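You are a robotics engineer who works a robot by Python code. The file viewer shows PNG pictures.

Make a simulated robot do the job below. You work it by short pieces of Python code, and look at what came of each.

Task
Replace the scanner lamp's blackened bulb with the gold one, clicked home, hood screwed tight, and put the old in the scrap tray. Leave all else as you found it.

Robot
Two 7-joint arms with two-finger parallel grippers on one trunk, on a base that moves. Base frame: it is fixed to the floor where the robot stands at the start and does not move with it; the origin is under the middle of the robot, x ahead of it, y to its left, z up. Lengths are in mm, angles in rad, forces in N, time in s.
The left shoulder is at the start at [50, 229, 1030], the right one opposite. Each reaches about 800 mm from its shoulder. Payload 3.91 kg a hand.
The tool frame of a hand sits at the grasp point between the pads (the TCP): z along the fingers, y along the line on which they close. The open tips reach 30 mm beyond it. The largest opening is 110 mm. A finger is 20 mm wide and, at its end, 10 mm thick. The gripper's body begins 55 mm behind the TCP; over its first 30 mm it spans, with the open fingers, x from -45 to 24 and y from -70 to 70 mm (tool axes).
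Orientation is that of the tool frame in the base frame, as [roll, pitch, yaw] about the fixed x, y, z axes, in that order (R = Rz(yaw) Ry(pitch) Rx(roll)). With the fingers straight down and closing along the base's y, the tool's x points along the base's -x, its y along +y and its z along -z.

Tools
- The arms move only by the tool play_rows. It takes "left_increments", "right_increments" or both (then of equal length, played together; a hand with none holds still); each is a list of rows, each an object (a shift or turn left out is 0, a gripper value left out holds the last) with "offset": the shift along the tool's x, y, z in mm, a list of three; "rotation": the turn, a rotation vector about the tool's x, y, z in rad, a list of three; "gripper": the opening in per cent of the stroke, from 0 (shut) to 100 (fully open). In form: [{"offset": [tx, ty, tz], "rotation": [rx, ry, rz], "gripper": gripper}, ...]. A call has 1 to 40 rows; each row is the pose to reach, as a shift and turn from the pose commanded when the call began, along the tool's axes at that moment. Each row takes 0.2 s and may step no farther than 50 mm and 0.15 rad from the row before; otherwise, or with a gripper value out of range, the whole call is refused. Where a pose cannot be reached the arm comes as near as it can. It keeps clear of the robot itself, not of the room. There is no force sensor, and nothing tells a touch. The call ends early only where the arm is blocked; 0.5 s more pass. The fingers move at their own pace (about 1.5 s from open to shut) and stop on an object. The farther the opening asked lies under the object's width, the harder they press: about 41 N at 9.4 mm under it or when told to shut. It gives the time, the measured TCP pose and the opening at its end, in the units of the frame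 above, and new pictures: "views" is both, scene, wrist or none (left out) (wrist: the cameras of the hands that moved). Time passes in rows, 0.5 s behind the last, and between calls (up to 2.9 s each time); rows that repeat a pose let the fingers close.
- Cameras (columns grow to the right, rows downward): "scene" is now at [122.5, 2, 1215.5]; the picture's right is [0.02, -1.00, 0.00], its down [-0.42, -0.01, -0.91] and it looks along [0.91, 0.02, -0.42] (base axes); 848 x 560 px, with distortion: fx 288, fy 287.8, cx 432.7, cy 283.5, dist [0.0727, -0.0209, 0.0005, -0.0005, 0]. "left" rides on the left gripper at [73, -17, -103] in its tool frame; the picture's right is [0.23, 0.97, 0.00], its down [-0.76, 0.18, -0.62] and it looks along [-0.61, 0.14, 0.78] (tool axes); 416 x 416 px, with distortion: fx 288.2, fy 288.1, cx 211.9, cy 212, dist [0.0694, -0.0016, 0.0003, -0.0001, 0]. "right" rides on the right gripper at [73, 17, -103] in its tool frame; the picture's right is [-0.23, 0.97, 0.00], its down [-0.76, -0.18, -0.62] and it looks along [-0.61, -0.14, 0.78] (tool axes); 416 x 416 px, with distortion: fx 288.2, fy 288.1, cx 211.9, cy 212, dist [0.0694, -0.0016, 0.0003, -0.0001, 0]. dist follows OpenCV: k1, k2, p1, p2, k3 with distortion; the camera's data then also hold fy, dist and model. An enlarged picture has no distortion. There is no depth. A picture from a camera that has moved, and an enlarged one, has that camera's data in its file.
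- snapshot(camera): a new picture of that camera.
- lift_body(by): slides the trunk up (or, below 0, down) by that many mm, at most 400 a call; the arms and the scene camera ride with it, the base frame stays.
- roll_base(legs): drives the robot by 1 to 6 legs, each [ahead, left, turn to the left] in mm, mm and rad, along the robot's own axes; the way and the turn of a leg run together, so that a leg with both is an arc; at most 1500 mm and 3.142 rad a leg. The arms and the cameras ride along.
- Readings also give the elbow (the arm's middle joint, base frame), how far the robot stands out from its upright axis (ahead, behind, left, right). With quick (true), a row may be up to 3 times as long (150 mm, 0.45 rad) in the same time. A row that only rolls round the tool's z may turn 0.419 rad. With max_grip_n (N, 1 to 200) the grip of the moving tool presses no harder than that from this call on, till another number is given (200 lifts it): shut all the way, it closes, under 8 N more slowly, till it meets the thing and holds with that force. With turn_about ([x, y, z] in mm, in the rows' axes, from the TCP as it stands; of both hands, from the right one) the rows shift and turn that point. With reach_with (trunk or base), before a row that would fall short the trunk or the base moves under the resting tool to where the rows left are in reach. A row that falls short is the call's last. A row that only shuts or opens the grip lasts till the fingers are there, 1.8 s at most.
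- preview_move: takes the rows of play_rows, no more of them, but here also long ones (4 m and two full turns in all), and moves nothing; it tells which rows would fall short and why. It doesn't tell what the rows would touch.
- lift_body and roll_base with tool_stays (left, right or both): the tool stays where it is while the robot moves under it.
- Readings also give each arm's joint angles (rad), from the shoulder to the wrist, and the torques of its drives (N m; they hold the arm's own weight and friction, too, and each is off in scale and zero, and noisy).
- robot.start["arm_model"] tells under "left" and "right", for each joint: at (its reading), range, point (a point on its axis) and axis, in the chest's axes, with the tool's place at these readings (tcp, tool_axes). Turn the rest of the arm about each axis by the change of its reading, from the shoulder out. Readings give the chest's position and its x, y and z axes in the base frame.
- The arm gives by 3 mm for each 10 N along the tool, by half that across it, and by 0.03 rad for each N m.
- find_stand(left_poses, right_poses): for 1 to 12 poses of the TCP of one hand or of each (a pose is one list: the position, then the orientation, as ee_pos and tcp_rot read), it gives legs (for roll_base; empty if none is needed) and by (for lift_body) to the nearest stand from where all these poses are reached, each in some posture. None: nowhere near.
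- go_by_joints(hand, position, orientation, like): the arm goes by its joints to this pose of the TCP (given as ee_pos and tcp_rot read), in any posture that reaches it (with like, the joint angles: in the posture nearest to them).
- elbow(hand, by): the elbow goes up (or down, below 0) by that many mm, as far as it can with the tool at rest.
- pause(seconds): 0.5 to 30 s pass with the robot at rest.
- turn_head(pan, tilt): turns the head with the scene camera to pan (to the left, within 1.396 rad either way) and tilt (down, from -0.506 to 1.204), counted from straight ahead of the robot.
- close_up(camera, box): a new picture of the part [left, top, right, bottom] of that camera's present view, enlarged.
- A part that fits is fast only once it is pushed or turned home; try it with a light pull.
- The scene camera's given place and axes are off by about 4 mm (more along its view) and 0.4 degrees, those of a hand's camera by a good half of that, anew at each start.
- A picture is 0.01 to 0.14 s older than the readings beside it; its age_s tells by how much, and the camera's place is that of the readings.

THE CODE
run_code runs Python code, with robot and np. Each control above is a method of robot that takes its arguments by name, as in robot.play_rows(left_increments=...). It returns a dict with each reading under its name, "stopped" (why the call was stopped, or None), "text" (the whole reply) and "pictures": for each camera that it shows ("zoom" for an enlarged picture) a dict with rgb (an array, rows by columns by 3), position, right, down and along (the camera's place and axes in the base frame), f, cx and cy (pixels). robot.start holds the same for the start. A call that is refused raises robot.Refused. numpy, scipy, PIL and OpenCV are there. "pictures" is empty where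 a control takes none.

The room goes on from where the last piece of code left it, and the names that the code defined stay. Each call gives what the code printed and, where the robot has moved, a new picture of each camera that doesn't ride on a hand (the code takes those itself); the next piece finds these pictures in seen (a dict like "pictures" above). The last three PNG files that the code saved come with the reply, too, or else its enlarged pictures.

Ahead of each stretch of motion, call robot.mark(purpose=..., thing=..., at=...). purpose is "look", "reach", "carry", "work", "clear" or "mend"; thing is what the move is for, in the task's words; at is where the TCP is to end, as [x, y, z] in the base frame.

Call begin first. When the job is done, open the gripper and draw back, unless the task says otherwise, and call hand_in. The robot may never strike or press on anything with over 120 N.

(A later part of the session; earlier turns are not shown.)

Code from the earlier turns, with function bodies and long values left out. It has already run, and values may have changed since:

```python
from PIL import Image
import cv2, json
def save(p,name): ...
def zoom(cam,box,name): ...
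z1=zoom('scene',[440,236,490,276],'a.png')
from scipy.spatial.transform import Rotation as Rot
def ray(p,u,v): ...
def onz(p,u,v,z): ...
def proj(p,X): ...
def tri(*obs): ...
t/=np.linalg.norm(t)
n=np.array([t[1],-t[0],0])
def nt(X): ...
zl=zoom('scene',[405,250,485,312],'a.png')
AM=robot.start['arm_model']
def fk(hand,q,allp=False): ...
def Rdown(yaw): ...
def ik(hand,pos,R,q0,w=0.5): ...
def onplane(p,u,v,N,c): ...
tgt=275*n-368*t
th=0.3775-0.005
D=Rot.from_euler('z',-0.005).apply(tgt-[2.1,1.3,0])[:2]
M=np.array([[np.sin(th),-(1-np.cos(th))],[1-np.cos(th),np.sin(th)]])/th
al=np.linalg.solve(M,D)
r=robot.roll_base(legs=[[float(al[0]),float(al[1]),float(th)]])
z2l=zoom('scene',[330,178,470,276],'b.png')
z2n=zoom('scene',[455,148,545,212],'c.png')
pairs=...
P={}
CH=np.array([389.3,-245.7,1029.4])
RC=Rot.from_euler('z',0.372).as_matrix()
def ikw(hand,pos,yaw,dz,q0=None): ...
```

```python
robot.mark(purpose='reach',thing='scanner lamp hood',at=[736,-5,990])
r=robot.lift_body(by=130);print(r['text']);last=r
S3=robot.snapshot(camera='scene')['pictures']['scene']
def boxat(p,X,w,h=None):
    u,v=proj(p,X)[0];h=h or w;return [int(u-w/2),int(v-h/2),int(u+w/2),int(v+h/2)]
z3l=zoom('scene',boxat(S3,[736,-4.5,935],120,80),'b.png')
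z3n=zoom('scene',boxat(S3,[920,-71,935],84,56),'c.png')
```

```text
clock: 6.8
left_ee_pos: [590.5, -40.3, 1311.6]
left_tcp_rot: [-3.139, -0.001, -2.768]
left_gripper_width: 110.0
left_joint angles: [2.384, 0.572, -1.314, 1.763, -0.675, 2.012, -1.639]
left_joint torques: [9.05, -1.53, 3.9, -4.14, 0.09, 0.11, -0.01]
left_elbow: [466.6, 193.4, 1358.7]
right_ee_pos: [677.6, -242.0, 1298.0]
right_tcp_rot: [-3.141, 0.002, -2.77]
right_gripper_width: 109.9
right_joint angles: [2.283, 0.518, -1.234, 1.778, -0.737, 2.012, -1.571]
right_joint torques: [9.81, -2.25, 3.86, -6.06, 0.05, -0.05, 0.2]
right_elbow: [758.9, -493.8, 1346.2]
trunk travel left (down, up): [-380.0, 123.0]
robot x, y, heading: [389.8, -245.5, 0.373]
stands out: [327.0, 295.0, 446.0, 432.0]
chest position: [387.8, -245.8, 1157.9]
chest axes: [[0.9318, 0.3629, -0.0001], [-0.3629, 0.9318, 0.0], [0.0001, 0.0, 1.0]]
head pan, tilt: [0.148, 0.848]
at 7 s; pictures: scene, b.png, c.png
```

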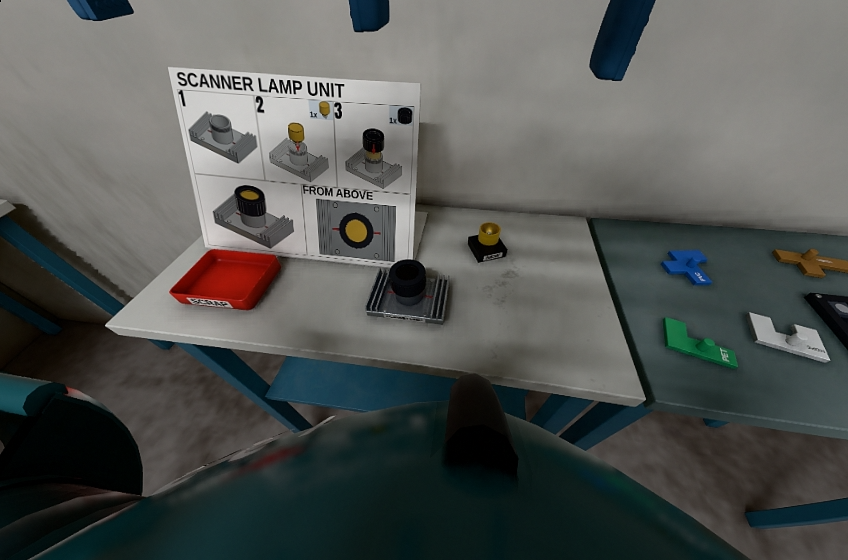

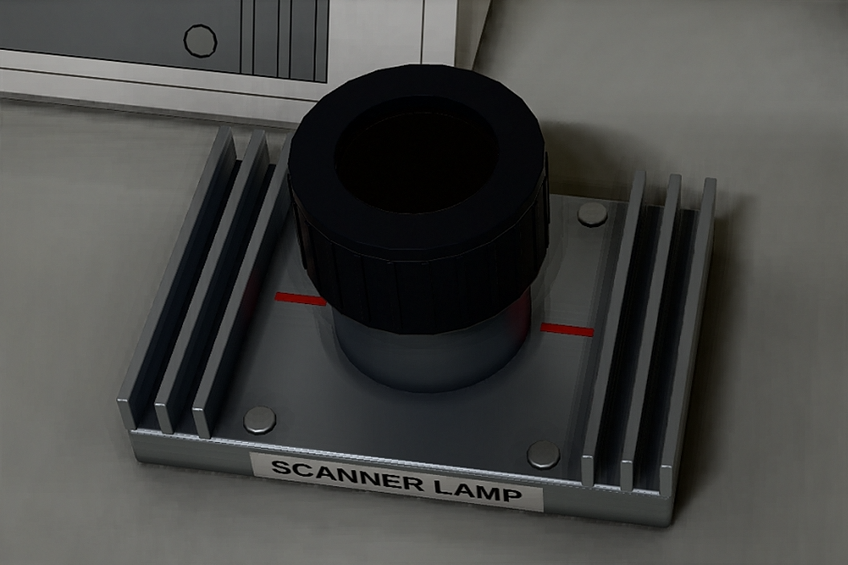

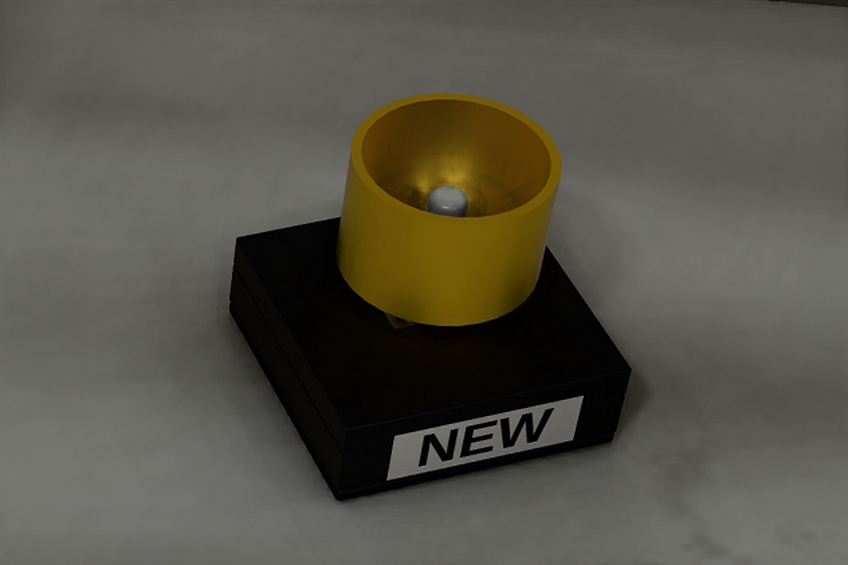

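```python
p3={'rivFL':(260,420),'rivFR':(543,453),'cFL':(138,461),'cFR':(672,527),'hood':(417,154),'redR':(594,332)}
for k,(a,b) in pairs.items():
    X,e=tri((z2l,*b),(z3l,*p3[k]));X2,e2=tri((zl,*a),(z2l,*b),(z3l,*p3[k]));print(k,X,e,X2,e2)
print(tri((z2n,444,126),(z3n,456,156)),tri((z2n,628,371),(z3n,631,371)))
def state(r):
    return {h:(np.array(r[h+'_ee_pos']),Rot.from_euler('xyz',r[h+'_tcp_rot']).as_matrix()) for h in('left','right')}
def yawof(R): 
    return np.arctan2(-R[0,1],R[1,1])
print({h:(v[0],yawof(v[1])) for h,v in state(last).items()})
print('hood dia',(546-289)/z3l['f']*((np.array([736,-4.5,977])-z3l['position'])@z3l['along']))
print('bulb dia',(561-350)/z3n['f']*((np.array([920,-71,963])-z3n['position'])@z3n['along']))
print('hood bottom',onplane(z3l,418,334,n,683-28))
# zero move probe of the preview's output
pr=robot.preview_move(right_increments=[{'offset':[0,0,100],'rotation':[0,0,0]}]);print(pr)
```

```text
rivFL [692.044  15.19  918.756] [0.2, 0.2] [691.03   13.995 919.881] [0.8, 0.4, 0.6]
rivFR [718.115 -46.995 917.148] [0.1, 0.1] [715.682 -48.894 919.885] [1.2, 0.5, 0.9]
cFL [675.726  42.084 903.044] [0.3, 0.3] [674.541  40.455 904.623] [0.9, 0.5, 0.7]
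cFR [722.163 -79.172 904.996] [0.4, 0.4] [721.8   -79.744 904.743] [1.4, 1.0, 0.6]
hood [740.088  -1.963 974.844] [0.2, 0.2] [737.612  -4.073 977.077] [0.8, 0.4, 0.8]
redR [756.043 -38.816 916.183] [0.3, 0.3] [753.259 -40.81  918.87 ] [1.3, 0.6, 1.0]
(array([928.142, -68.709, 959.883]), [0.1, 0.1]) (array([ 927.805, -111.257,  924.186]), [0.2, 0.2])
{'left': (array([ 590.5,  -40.3, 1311.6]), np.float64(0.3735952462487602)), 'right': (array([ 677.6, -242. , 1298. ]), np.float64(0.37159146828326506))}
hood dia 57.47852153649921
bulb dia 39.84944087350639
hood bottom [712.109 -18.895 950.715]
{'stopped': None, 'text': "right hand would fall short: row 1 (row 1: the arm would meet the robot's body; short by 77.0 mm and 0.0 rad; another posture of the arm reaches the last pose; with reach_with the robot looks for a place from which the rows are in reach)", 'right hand would fall short': "row 1 (row 1: the arm would meet the robot's body; short by 77.0 mm and 0.0 rad; another posture of the arm reaches the last pose; with reach_with the robot looks for a place from which the rows are in reach)", 'pictures': {}}
at 7 s; pictures: scene
```

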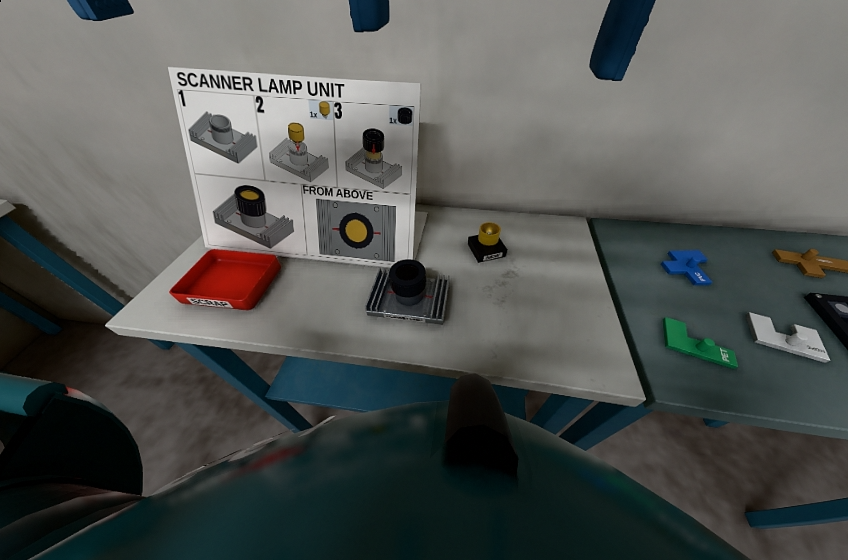

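```python
HD=0.372;CH=np.array([388,-245.8,0.]);RC=Rot.from_euler('z',HD).as_matrix()
def W(x,y,z): return CH+RC@np.array([x,y,z],float)
def rel(X): return RC.T@(np.array(X)-CH)
st=state(last)
cmd={h:{'p':st[h][0].copy(),'yaw':HD,'g':100.} for h in st}
def bez(pts,s):
    pts=[np.array(p,float) for p in pts]
    while len(pts)>1: pts=[(1-s)*a+s*b for a,b in zip(pts[:-1],pts[1:])]
    return pts[0]
def ease(N,k=0.25):
    x=(np.arange(N)+0.5)/N; v=np.minimum(1,np.minimum(x,1-x)/k+0.15); return np.cumsum(v)/v.sum()
def traj(h,pts,yaw=None,g=None,N=10,k=0.25,start=None):
    c=start or cmd[h];yaw=c['yaw'] if yaw is None else yaw;g=c['g'] if g is None else g
    ss=np.linspace(0,1,200);Pp=np.array([bez([c['p']]+list(pts),s) for s in ss]);L=np.r_[0,np.cumsum(np.linalg.norm(np.diff(Pp,axis=0),axis=1))]
    out=[]
    for e in ease(N,k):
        s=np.interp(e*L[-1],L,ss) if L[-1]>1e-6 else e
        out.append({'p':bez([c['p']]+list(pts),s),'yaw':c['yaw']+e*(yaw-c['yaw']),'g':c['g']+e*(g-c['g'])})
    return out
def rows(h,T):
    c=cmd[h];R=Rdown(c['yaw'])
    return [{'offset':[float(x) for x in R.T@(w['p']-c['p'])],'rotation':[0,0,float(-(w['yaw']-c['yaw']))],'gripper':float(np.clip(w['g'],0,100))} for w in T]
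def steps(h,T):
    A=[cmd[h]]+T;return max(np.linalg.norm(a['p']-b['p']) for a,b in zip(A,A[1:])),max(abs(a['yaw']-b['yaw']) for a,b in zip(A,A[1:]))
def prev(**T):
    print({h:steps(h,v) for h,v in T.items()});print(robot.preview_move(**{h+'_increments':rows(h,v) for h,v in T.items()})['text'])
LOG=[]
def report(r,hands=('left','right')):
    s=state(r)
    for h in hands:
        R=s[h][1];dy=(yawof(R)-cmd[h]['yaw']+np.pi)%(2*np.pi)-np.pi
        print(h,'pos',s[h][0],'err',s[h][0]-cmd[h]['p'],'yawcmd %.3f err %.3f'%(cmd[h]['yaw'],dy),'tilt',R[:2,2],'w',r[h+'_gripper_width'],'\n   q',r[h+'_joint angles'],'tq',r[h+'_joint torques'])
    print('stopped:',r['stopped'],'chest',r['chest position'],'clock',r['clock'])
def play(opts={},**T):
    global last
    r=robot.play_rows(**{h+'_increments':rows(h,v) for h,v in T.items()},**opts)
    for h,v in T.items(): cmd[h]={k:(x.copy() if hasattr(x,'copy') else x) for k,x in v[-1].items()}
    last=r;LOG.append(r);report(r,list(T))
    extra=[k for k in r if k not in robot.start]
    if extra: print({k:r[k] for k in extra})
    return r
LAMP=np.array([738,-3.5,977.]);print(rel(LAMP))
lx,ly,_=rel(LAMP)
TR=traj('right',[W(390,-90,1290),W(lx,ly-20,1200),W(lx,ly,1050)],yaw=HD-4.0,g=76,N=20,k=0.2)
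TL=traj('left',[W(310,300,1311),W(370,350,1140)],g=60,N=14)
TL=TL+[TL[-1]]*6
prev(right=TR,left=TL)
q,e=ikw('right',[*LAMP[:2],982],HD,128);print(q)
```

```text
[414.132  98.509 977.   ]
{'right': (np.float64(22.66828192472794), np.float64(0.23323615160349886)), 'left': (np.float64(28.880770472601487), np.float64(0.0))}
every row is in reach
[ 2.854 -0.168 -1.119  0.131 -1.299  1.944 -2.34 ]
at 7 s; pictures: scene
```

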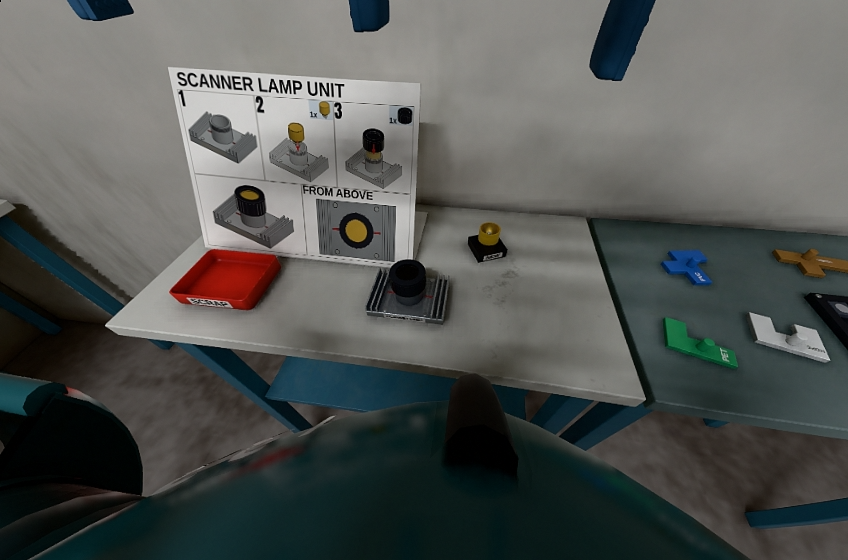

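```python
robot.mark(purpose='reach',thing='hood',at=[738,-3.5,982])
try:
    r=play({'views':'wrist'},right=TR,left=TL)
except robot.Refused as e:
    print('refused',e)
    TR=traj('right',[W(390,-90,1290),W(lx,ly-20,1200),W(lx,ly,1050)],yaw=HD-4.0,g=76,N=30,k=0.1)
    TL=TL+[TL[-1]]*10;print(steps('right',TR))
    r=play({'views':'wrist'},right=TR,left=TL)
R1=r['pictures']['right'];Image.fromarray(R1['rgb']).resize((832,832),Image.LANCZOS).save('a.png')
print(proj(R1,LAMP))
zr1=zoom('right',boxat(R1,LAMP-[0,0,20],200),'b.png')
```

```text
refused row 3 steps farther than a row can; nothing moved
(np.float64(13.936066085208296), np.float64(0.14336917562724016))
right pos [ 735.9   -3.4 1049. ] err [-2.1  0.1 -1. ] yawcmd -3.628 err -0.001 tilt [-0.002 -0.004] w 83.5 
   q [2.269, -0.194, -2.159, 1.379, -0.668, 1.164, 2.011] tq [13.29, 2.3, 3.22, -6.41, -0.01, -0.12, 0.21]
left pos [ 606.6  214.2 1138.6] err [ 1.125 -0.548 -1.4  ] yawcmd 0.372 err -0.001 tilt [ 0.002 -0.001] w 65.4 
   q [2.379, 1.244, -1.95, 1.925, -1.197, 1.848, -2.457] tq [8.6, -6.39, 5.61, -1.85, 0.01, -0.01, 0.02]
stopped: None chest [387.1, -246.2, 1160.9] clock 13.3
{"left joints allow a turn about the tool's z of": [0.524, -5.411], "right joints allow a turn about the tool's z of": [1.222, -5.236]}
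[[210.734 131.495]]
at 13 s; pictures: scene, a.png, b.png
```

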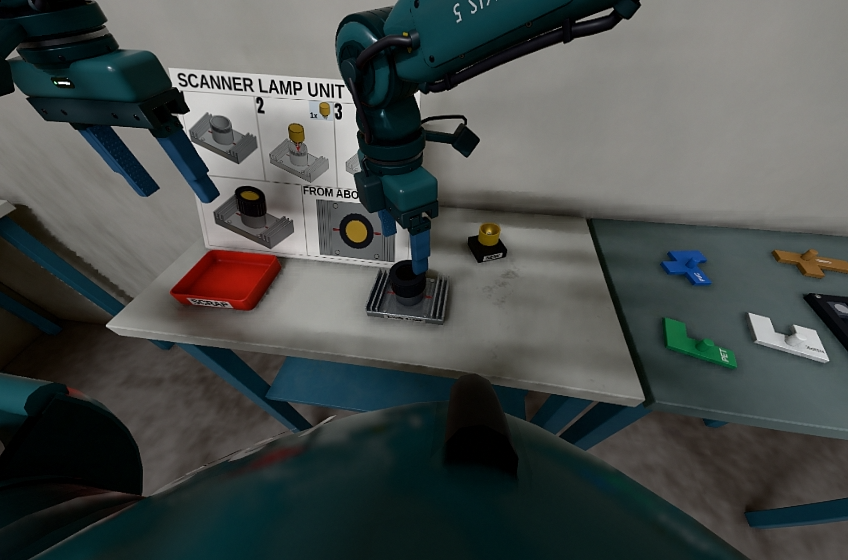

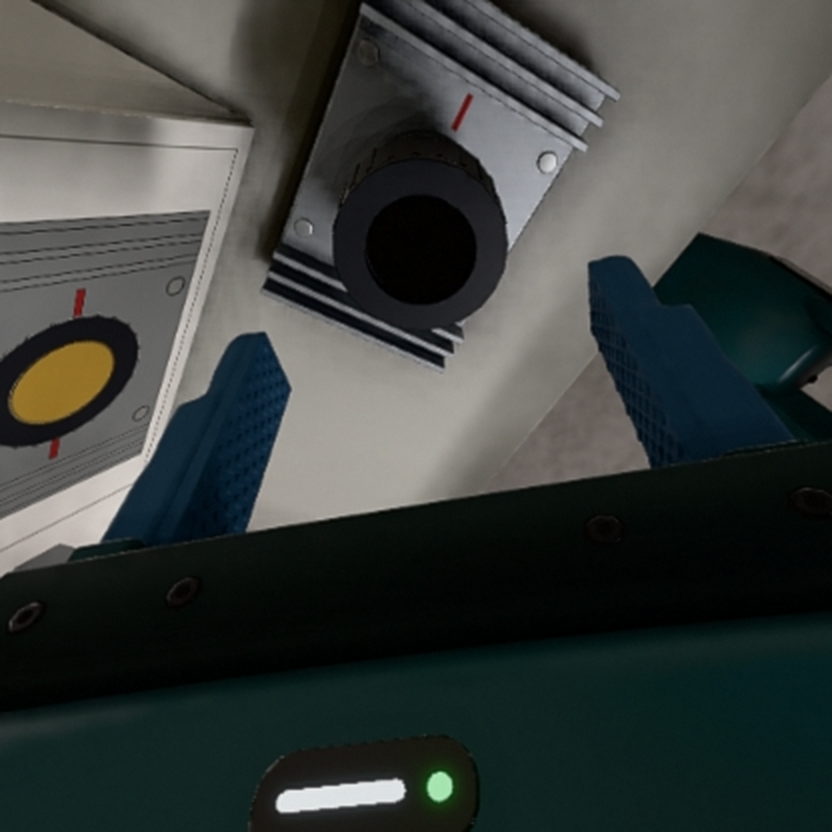

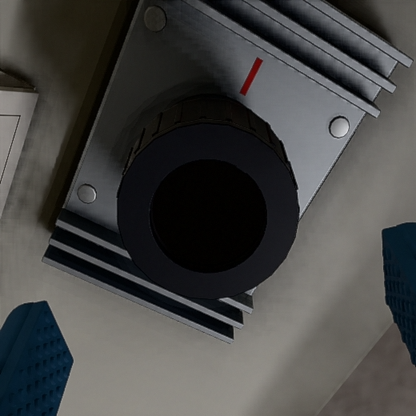

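```python
def fitc(p,pts,z):
    X=np.array([onz(p,u,v,z)[:2] for u,v in pts]);A=np.c_[2*X,np.ones(len(X))];s=np.linalg.lstsq(A,(X**2).sum(1),rcond=None)[0]
    r=np.sqrt(s[2]+s[0]**2+s[1]**2);return s[:2],r,np.std(np.linalg.norm(X-s[:2],axis=1))
from scipy.ndimage import map_coordinates,gaussian_filter
def edgec(p,c,r,z,win=2.5,sign=0,angs=None,it=3,chan=None,show=None):
    im=p['rgb'].astype(float); im=im.mean(2) if chan is None else chan(im); im=gaussian_filter(np.log(np.maximum(im,0)+8),0.8)
    angs=np.linspace(0,2*np.pi,72,endpoint=False) if angs is None else np.asarray(angs)
    for _ in range(it):
        pts=[];rr=np.linspace(r-win,r+win,81)
        for a in angs:
            X=np.c_[c[0]+rr*np.cos(a),c[1]+rr*np.sin(a),np.full_like(rr,z)];uv=proj(p,X)
            g=np.gradient(map_coordinates(im,[uv[:,1],uv[:,0]],order=1,mode='nearest'));g=gaussian_filter(g,2);g=np.abs(g) if sign==0 else sign*g
            pts.append(uv[np.argmax(g)])
        pts=np.array(pts)
        for _ in range(3):
            c,r,s=fitc(p,pts,z);d=np.abs(np.array([np.linalg.norm(onz(p,*q,z)[:2]-c) for q in pts])-r);pts=pts[d<max(2*s,0.1)]
        win=max(win*0.6,0.8)
    if show:
        I=cv2.resize(p['rgb'],None,fx=2,fy=2,interpolation=cv2.INTER_CUBIC)
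        for q in pts: cv2.circle(I,(int(q[0]*2+.5),int(q[1]*2+.5)),1,(0,255,0),-1)
        Image.fromarray(I).save(show)
    return c,r,s,len(pts)
for z in(970,973,977):
    c0=onz(zr1,208.5,215,z)[:2]
    print(z,'hand inner',edgec(zr1,c0,18,z,sign=1),'outer',edgec(zr1,c0,28.3,z,sign=1,win=1.5))
    c0=onz(z3l,417,154,z)[:2]
    print(z,'scene inner',edgec(z3l,c0,18,z,sign=1),'outer',edgec(z3l,c0,28.5,z,win=1.5))
print(tri((zr1,339,127),(z3l,543,453)),tri((zr1,155,19),(z3l,592,213)))
print(tri((zr1,208.5,215),(z3l,417,154)))
zf=zoom('right',[90,100,350,240],'a.png')
p,R=state(last)['right'];w=last['right_gripper_width']
I=cv2.resize(zf['rgb'],None,fx=3,fy=3,interpolation=cv2.INTER_CUBIC);I=np.clip(I*2.0,0,255).astype('uint8')
for sy in(-1,1):
  for sx in(-1,1):
    for z in(30,10,-10):
        u,v=proj(zf,p+R@[sx*10,sy*w/2,z])[0];cv2.circle(I,(int(u*3+1),int(v*3+1)),3,(255,0,0),-1)
Image.fromarray(I).save('a.png')
```

```text
970 hand inner (array([738.54 ,  -3.405]), np.float64(18.23069903970744), np.float64(0.05695823374438104), 65) outer (array([738.699,  -3.297]), np.float64(28.3265755901777), np.float64(0.13480974498132528), 61)
970 scene inner (array([744.294,   1.122]), np.float64(18.759965705591053), np.float64(0.13831426391984109), 70) outer (array([744.18 ,   0.952]), np.float64(29.333444070980963), np.float64(0.09811612075228295), 60)
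973 hand inner (array([739.446,  -4.204]), np.float64(17.928875290809145), np.float64(0.05463645614547978), 65) outer (array([739.606,  -4.102]), np.float64(27.85992302396684), np.float64(0.1319443230925578), 61)
973 scene inner (array([741.993,  -0.628]), np.float64(18.58871661060644), np.float64(0.13366151543056265), 69) outer (array([741.87 ,  -0.786]), np.float64(29.06783277177566), np.float64(0.09764090909290629), 60)
977 hand inner (array([740.657,  -5.277]), np.float64(17.530455643072088), np.float64(0.055124361493212794), 66) outer (array([740.823,  -5.171]), np.float64(27.23682396168281), np.float64(0.1273323956779208), 59)
977 scene inner (array([738.91 ,  -2.956]), np.float64(18.36899454482366), np.float64(0.13564179210484387), 69) outer (array([738.798,  -3.113]), np.float64(28.721809716554095), np.float64(0.095407736287351), 59)
(array([717.484, -48.057, 918.54 ]), [0.4, 0.4]) (array([785.711, -21.71 , 921.885]), [0.2, 0.2])
(array([740.248,  -4.016, 974.893]), [1.7, 1.7])
at 13 s; pictures: a.png
```

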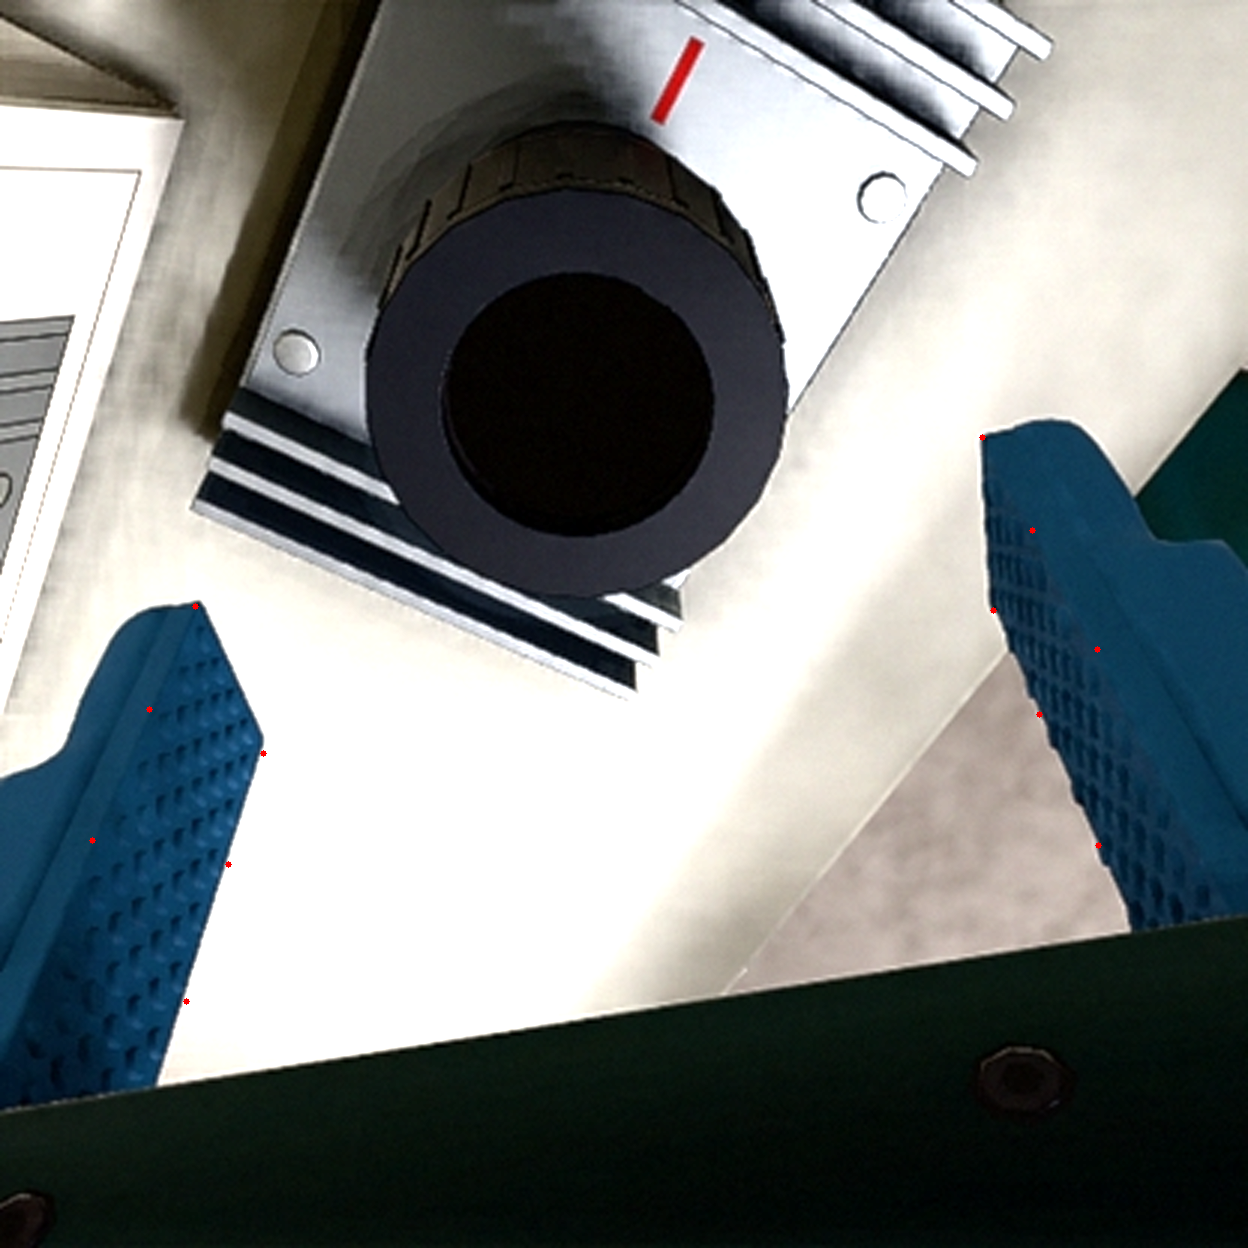

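```python
robot.mark(purpose='reach',thing='hood',at=[740,-4,980])
T=traj('right',[[741.2,-4,1030],[741.2,-4,981]],g=64,N=5)
r=play(right=T)
R2=robot.snapshot(camera='right')['pictures']['right']
zr2=zoom('right',boxat(R2,[739,-4,972],230),'a.png')
zs=zoom('scene',boxat(S3,[738,-4.5,960],120,80),'b.png')
for z in(966,970,973,977):
    c0=onz(zr1,208.5,215,z)[:2]
    a=edgec(zr1,c0,18,z,sign=1);b=edgec(zr2,c0,18,z,sign=1,win=3)
    print(z,a,b)
```

```text
right pos [739.9  -3.9 980.3] err [-1.3  0.1 -0.7] yawcmd -3.628 err 0.000 tilt [0.005 0.   ] w 69.8 
   q [2.094, -0.185, -2.154, 1.417, -0.871, 1.079, 2.119] tq [13.85, 1.02, 3.84, -5.46, 0.02, -0.16, 0.2]
stopped: None chest [387.0, -246.2, 1160.8] clock 15.1
{"right joints allow a turn about the tool's z of": [1.047, -5.236]}
966 (array([737.328,  -2.341]), np.float64(18.631348903701046), np.float64(0.05662518368493665), 66) (array([736.782,  -1.058]), np.float64(18.819696602670263), np.float64(0.06305010079987816), 62)
970 (array([738.54 ,  -3.405]), np.float64(18.23069903970744), np.float64(0.05695823374438104), 65) (array([738.789,  -2.809]), np.float64(18.18405902327023), np.float64(0.061042105451944176), 60)
973 (array([739.446,  -4.204]), np.float64(17.928875290809145), np.float64(0.05463645614547978), 65) (array([740.293,  -4.121]), np.float64(17.705798489164692), np.float64(0.05634455518552548), 62)
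977 (array([740.657,  -5.277]), np.float64(17.530455643072088), np.float64(0.055124361493212794), 66) (array([742.3  ,  -5.869]), np.float64(17.069010779188716), np.float64(0.05768260693013322), 62)
at 15 s; pictures: scene, a.png, b.png
```

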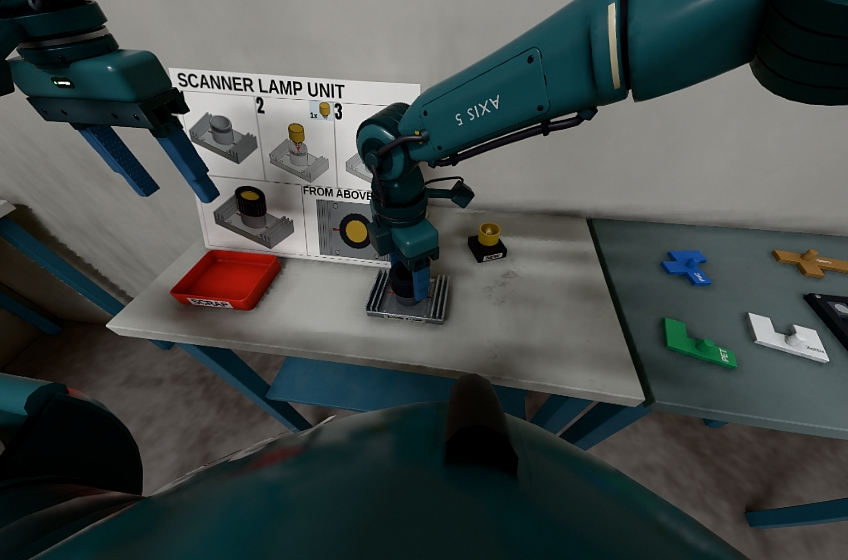

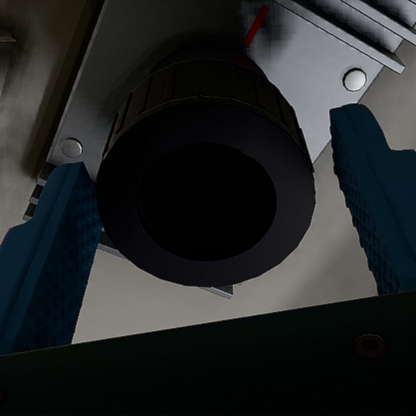

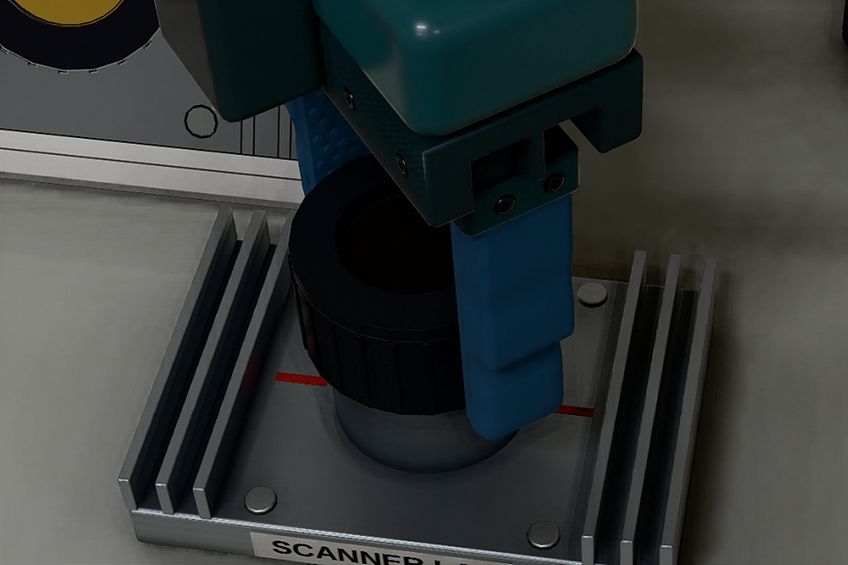

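```python
robot.mark(purpose='reach',thing='hood',at=[738.6,-2.8,976])
p=np.array([740.0,-3.0,977.])
T=[{'p':p,'yaw':cmd['right']['yaw'],'g':58},{'p':p,'yaw':cmd['right']['yaw'],'g':0}]
r=play(right=T)
zr3=zoom('right',boxat(R2,[739,-4,972],230),'a.png')
robot.mark(purpose='work',thing='hood',at=[738.6,-2.8,976])
def roll(h,d,N,k=0.25,dz=0): return traj(h,[cmd[h]['p']+[0,0,dz]],yaw=cmd[h]['yaw']+d,N=N,k=k)
r=play(right=roll('right',0.5,5))
zr4=zoom('right',boxat(R2,[739,-4,972],230),'b.png')
zs=zoom('scene',boxat(S3,[738,-4.5,960],120,80),'c.png')
Image.fromarray(np.clip(np.hstack([zr3['rgb'],zr4['rgb']])*2.,0,255).astype('uint8')).resize((1664,832),Image.LANCZOS).save('b.png')
```

```text
right pos [738.2  -4.3 978.1] err [-1.8 -1.3  1.1] yawcmd -3.628 err -0.002 tilt [0.001 0.005] w 57.0 
   q [2.087, -0.188, -2.155, 1.414, -0.873, 1.075, 2.119] tq [11.95, 0.55, 3.74, -3.73, 0.3, 0.33, 0.23]
stopped: None chest [387.1, -246.1, 1160.9] clock 16.2
{"right joints allow a turn about the tool's z of": [1.047, -5.236]}
right pos [738.2  -4.4 978.2] err [-1.8 -1.4  1.2] yawcmd -3.128 err -0.002 tilt [0.001 0.005] w 57.0 
   q [2.03, -0.154, -2.086, 1.412, -0.97, 1.129, 1.663] tq [11.54, 0.26, 3.98, -3.37, 0.0, -0.29, 0.18]
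stopped: None chest [386.8, -246.4, 1160.9] clock 17.6
{"right joints allow a turn about the tool's z of": [1.571, -4.712]}
at 18 s; pictures: scene, a.png, c.png, b.png
```

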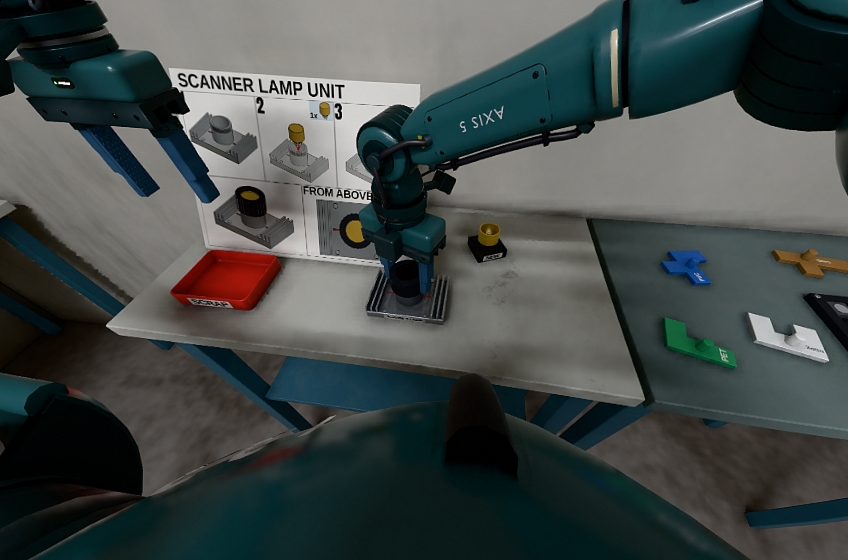

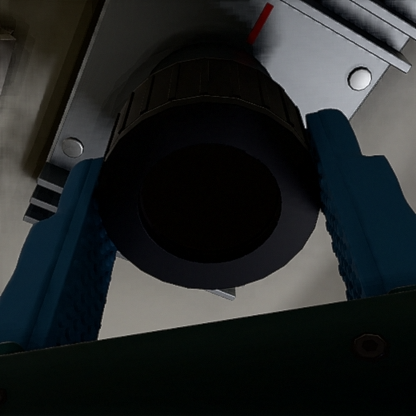

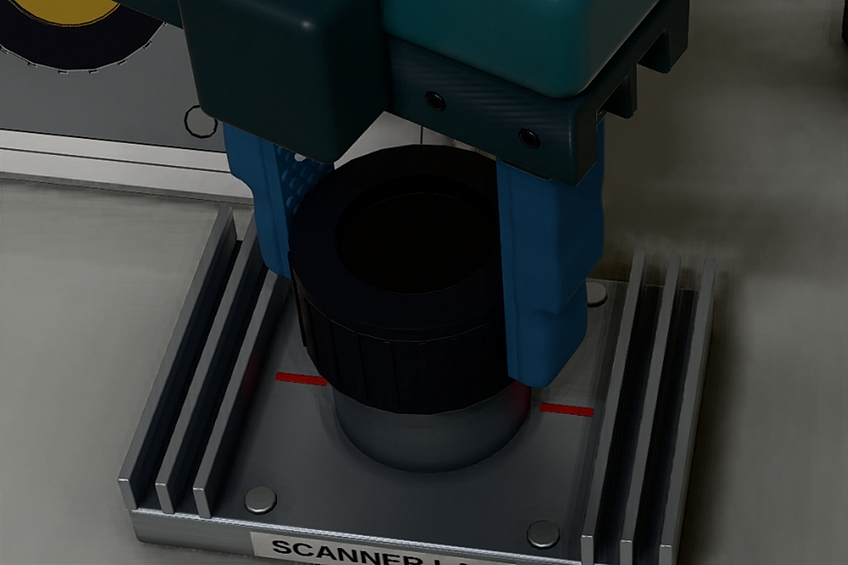

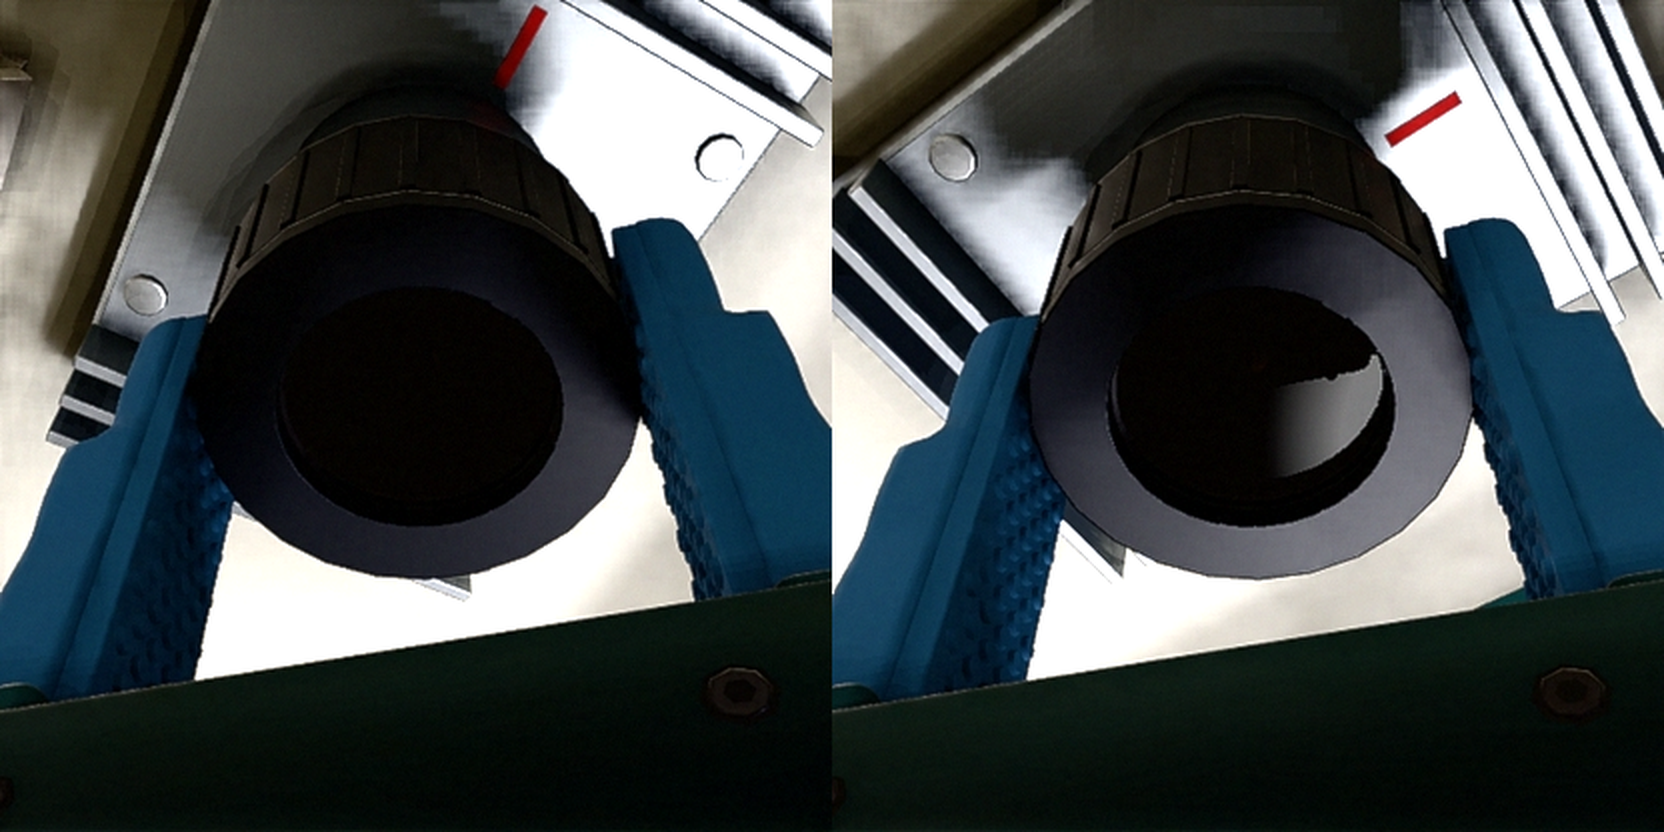

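```python
def lampzoom(name=None):
    p=robot.close_up(camera='scene',box=boxat(S3,[738,-4.5,960],120,80))['pictures']['zoom']
    if name: Image.fromarray((255*(p['rgb']/255.)**0.6).astype('uint8')).save(name)
    return p
def hz(cam,box,name=None):
    p=robot.close_up(camera=cam,box=box)['pictures']['zoom']
    if name: Image.fromarray((255*(p['rgb']/255.)**0.6).astype('uint8')).resize((832,832),Image.LANCZOS).save(name)
    return p
RBOX=boxat(R2,[739,-4,972],230)
robot.mark(purpose='work',thing='hood',at=[738.6,-2.8,980])
T=roll('right',4.45,15,k=0.2,dz=3);print(steps('right',T))
try: r=play(right=T)
except robot.Refused as e:
    print(e); r=play(right=roll('right',4.45,15,k=0.2))
zs5=lampzoom('a.png');zr5=hz('right',RBOX,'b.png')
```

```text
(np.float64(0.23255813953494453), np.float64(0.3449612403100777))
right pos [739.8  -3.6 980.4] err [-0.2 -0.6  0.4] yawcmd 1.322 err -0.004 tilt [ 0.003 -0.001] w 57.0 
   q [1.714, -0.049, -1.71, 1.408, -1.408, 1.454, -2.649] tq [13.57, -1.86, 6.58, 0.0, 0.44, -0.46, 0.16]
stopped: None chest [388.7, -245.2, 1161.0] clock 20.9
{"right joints allow a turn about the tool's z of": [5.934, -0.349]}
at 21 s; pictures: scene, a.png, b.png
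```

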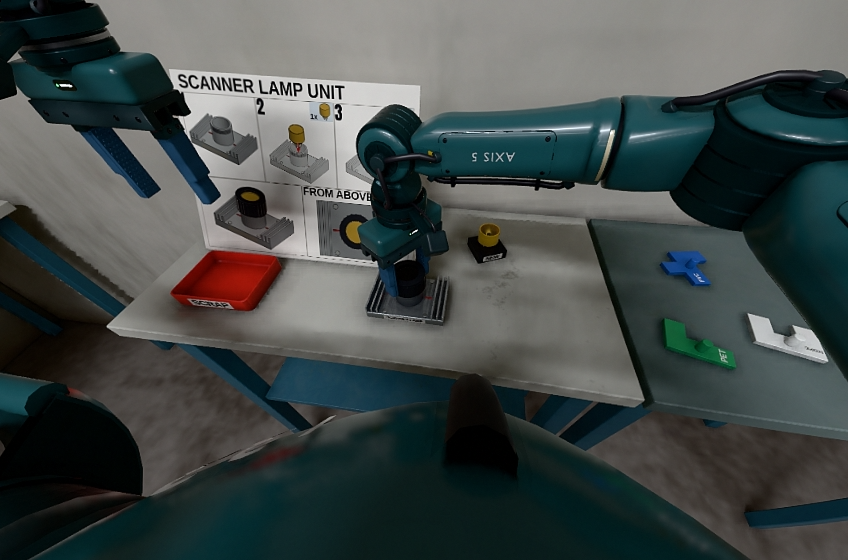

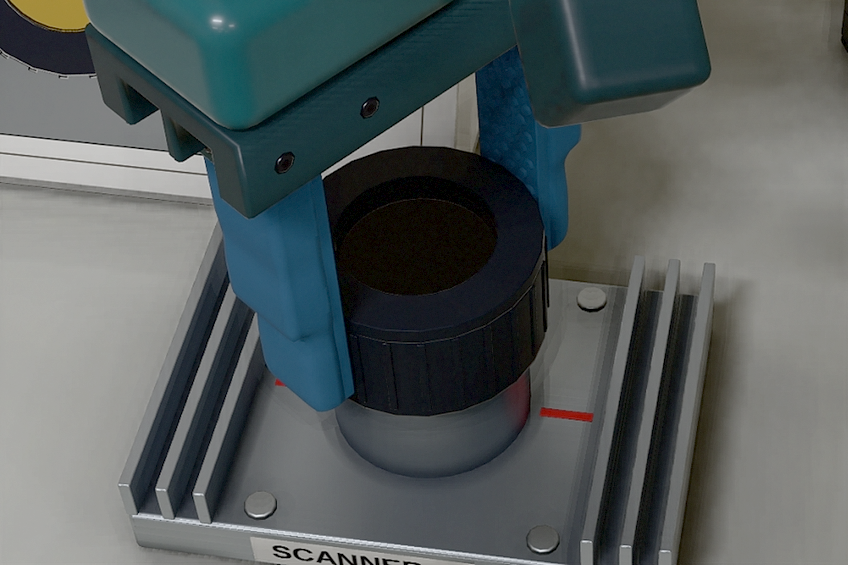

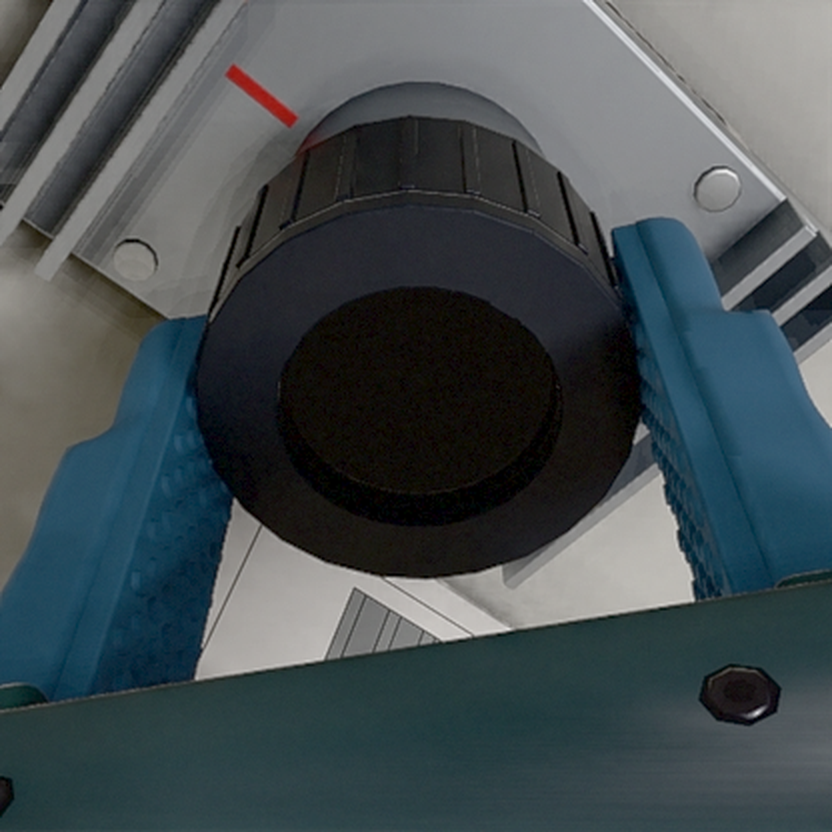

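```python
r=play(right=roll('right',0.25,3,dz=3.5))
zs6=lampzoom('a.png');zr6=hz('right',RBOX,'b.png')
```

```text
right pos [739.7  -3.6 980.5] err [-0.3 -0.6 -3. ] yawcmd 1.572 err -0.000 tilt [ 0.003 -0.002] w 57.0 
   q [1.703, -0.045, -1.696, 1.412, -1.422, 1.463, -2.899] tq [16.63, -1.34, 7.78, -0.82, 0.38, 0.33, 0.16]
stopped: None chest [388.9, -244.7, 1160.9] clock 21.8
{"right joints allow a turn about the tool's z of": [6.283, 0.0]}
at 22 s; pictures: scene, a.png, b.png
```

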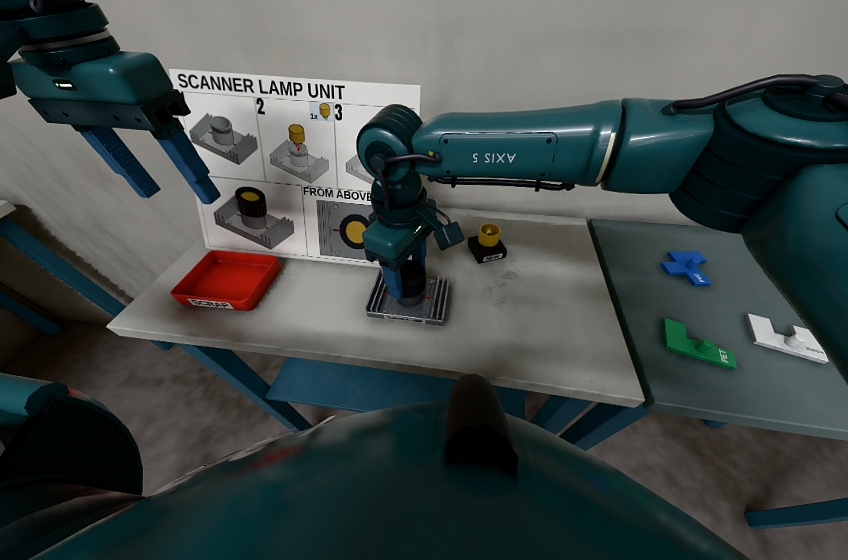

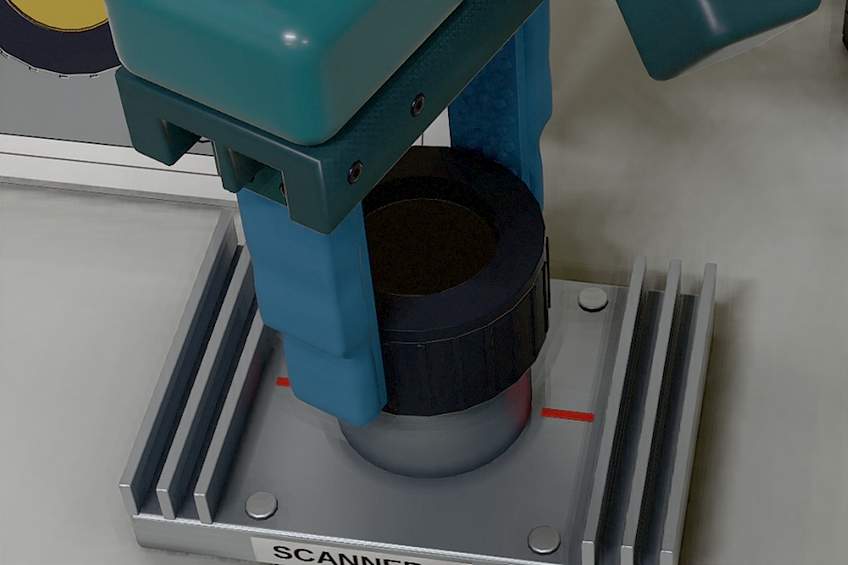

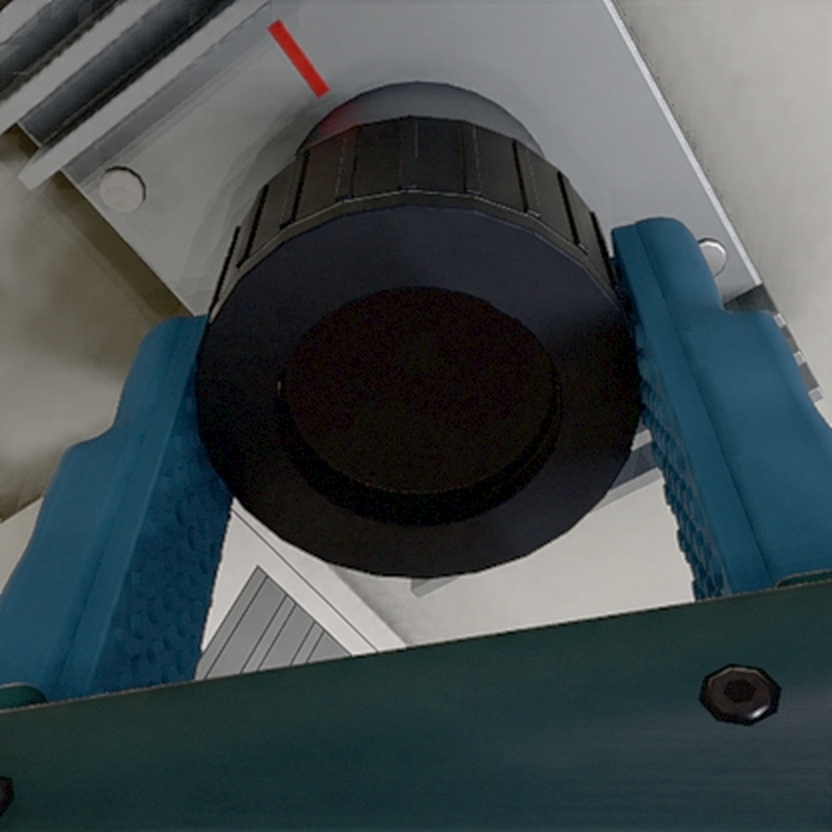

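```python
def hold(h,**kw):
    w={k:(x.copy() if hasattr(x,'copy') else x) for k,x in cmd[h].items()};w.update(kw);return w
robot.mark(purpose='work',thing='hood',at=[739,-3.5,980])
p=np.array([740.2,-3.0,980.])
a=hold('right',p=p);b=hold('right',p=p,g=64)
T=[a,b]+traj('right',[p],yaw=b['yaw']-5.341,N=16,k=0.15,start=b)
print(steps('right',T))
r=play(right=T)
zr7=hz('right',RBOX,'b.png')
print(edgec(zr7,[739,-3],18,972,sign=1,win=3))
```

```text
(np.float64(3.5057096285916236), np.float64(0.3743691588785052))
right pos [739.4  -2.9 980.1] err [-0.8  0.1  0.1] yawcmd -3.769 err -0.004 tilt [0.002 0.003] w 70.9 
   q [2.093, -0.188, -2.155, 1.414, -0.867, 1.075, 2.262] tq [14.58, 1.11, 3.73, -5.48, 0.07, -0.01, 0.26]
stopped: None chest [388.4, -246.6, 1159.7] clock 25.9
{"right joints allow a turn about the tool's z of": [0.873, -5.411]}
(array([738.561,  -4.467]), np.float64(18.10390690218112), np.float64(0.0785360404545381), 64)
at 26 s; pictures: scene, b.png
```

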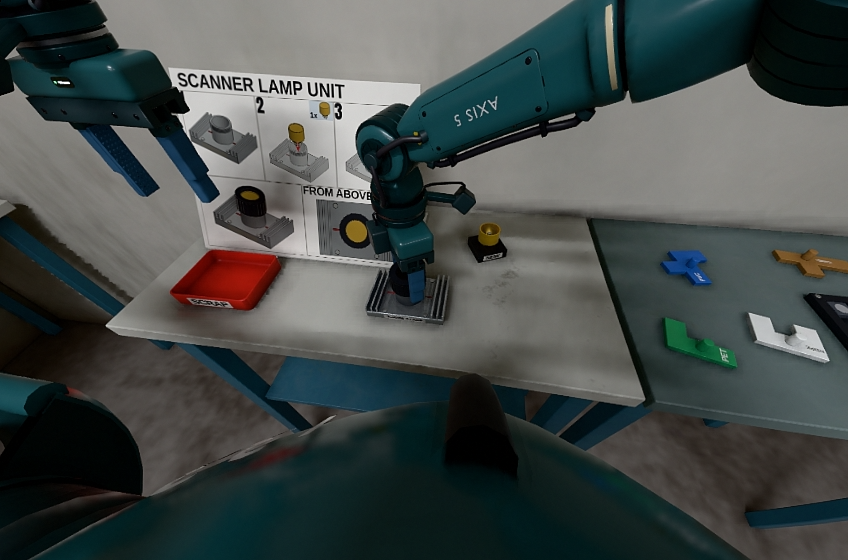

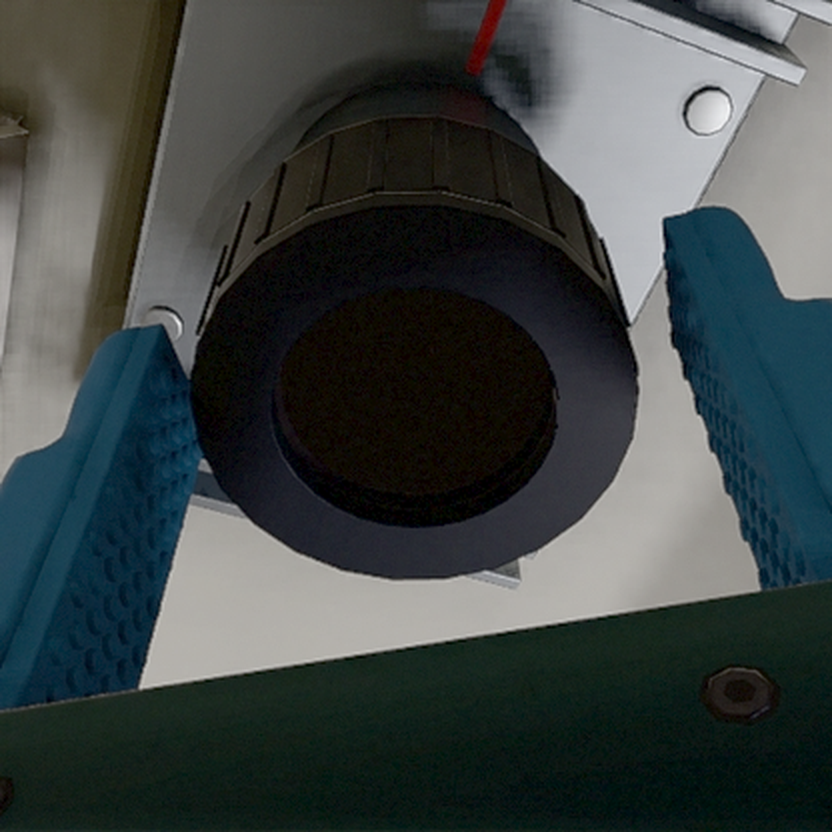

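```python
p=np.array([739.7,-3.9,980.])
a=hold('right',p=p,g=58);b=hold('right',p=p,g=0)
T=[a,b]+traj('right',[p+[0,0,4.3]],yaw=b['yaw']+2.8,N=10,k=0.2,start=b)
print(steps('right',T))
r=play(right=T)
zs8=lampzoom('a.png');zr8=hz('right',RBOX,'b.png')
```

```text
(np.float64(1.0295630140987), np.float64(0.32558139534883734))
right pos [740.7  -3.4 981.7] err [ 1.   0.5 -2.6] yawcmd -0.969 err 0.002 tilt [-0.002 -0.   ] w 56.8 
   q [1.836, -0.07, -1.841, 1.408, -1.253, 1.34, -0.4] tq [17.38, -0.18, 8.3, -2.81, 0.31, -0.06, 0.14]
stopped: None chest [389.5, -245.5, 1159.6] clock 28.9
{"right joints allow a turn about the tool's z of": [3.665, -2.618]}
at 29 s; pictures: scene, a.png, b.png
```

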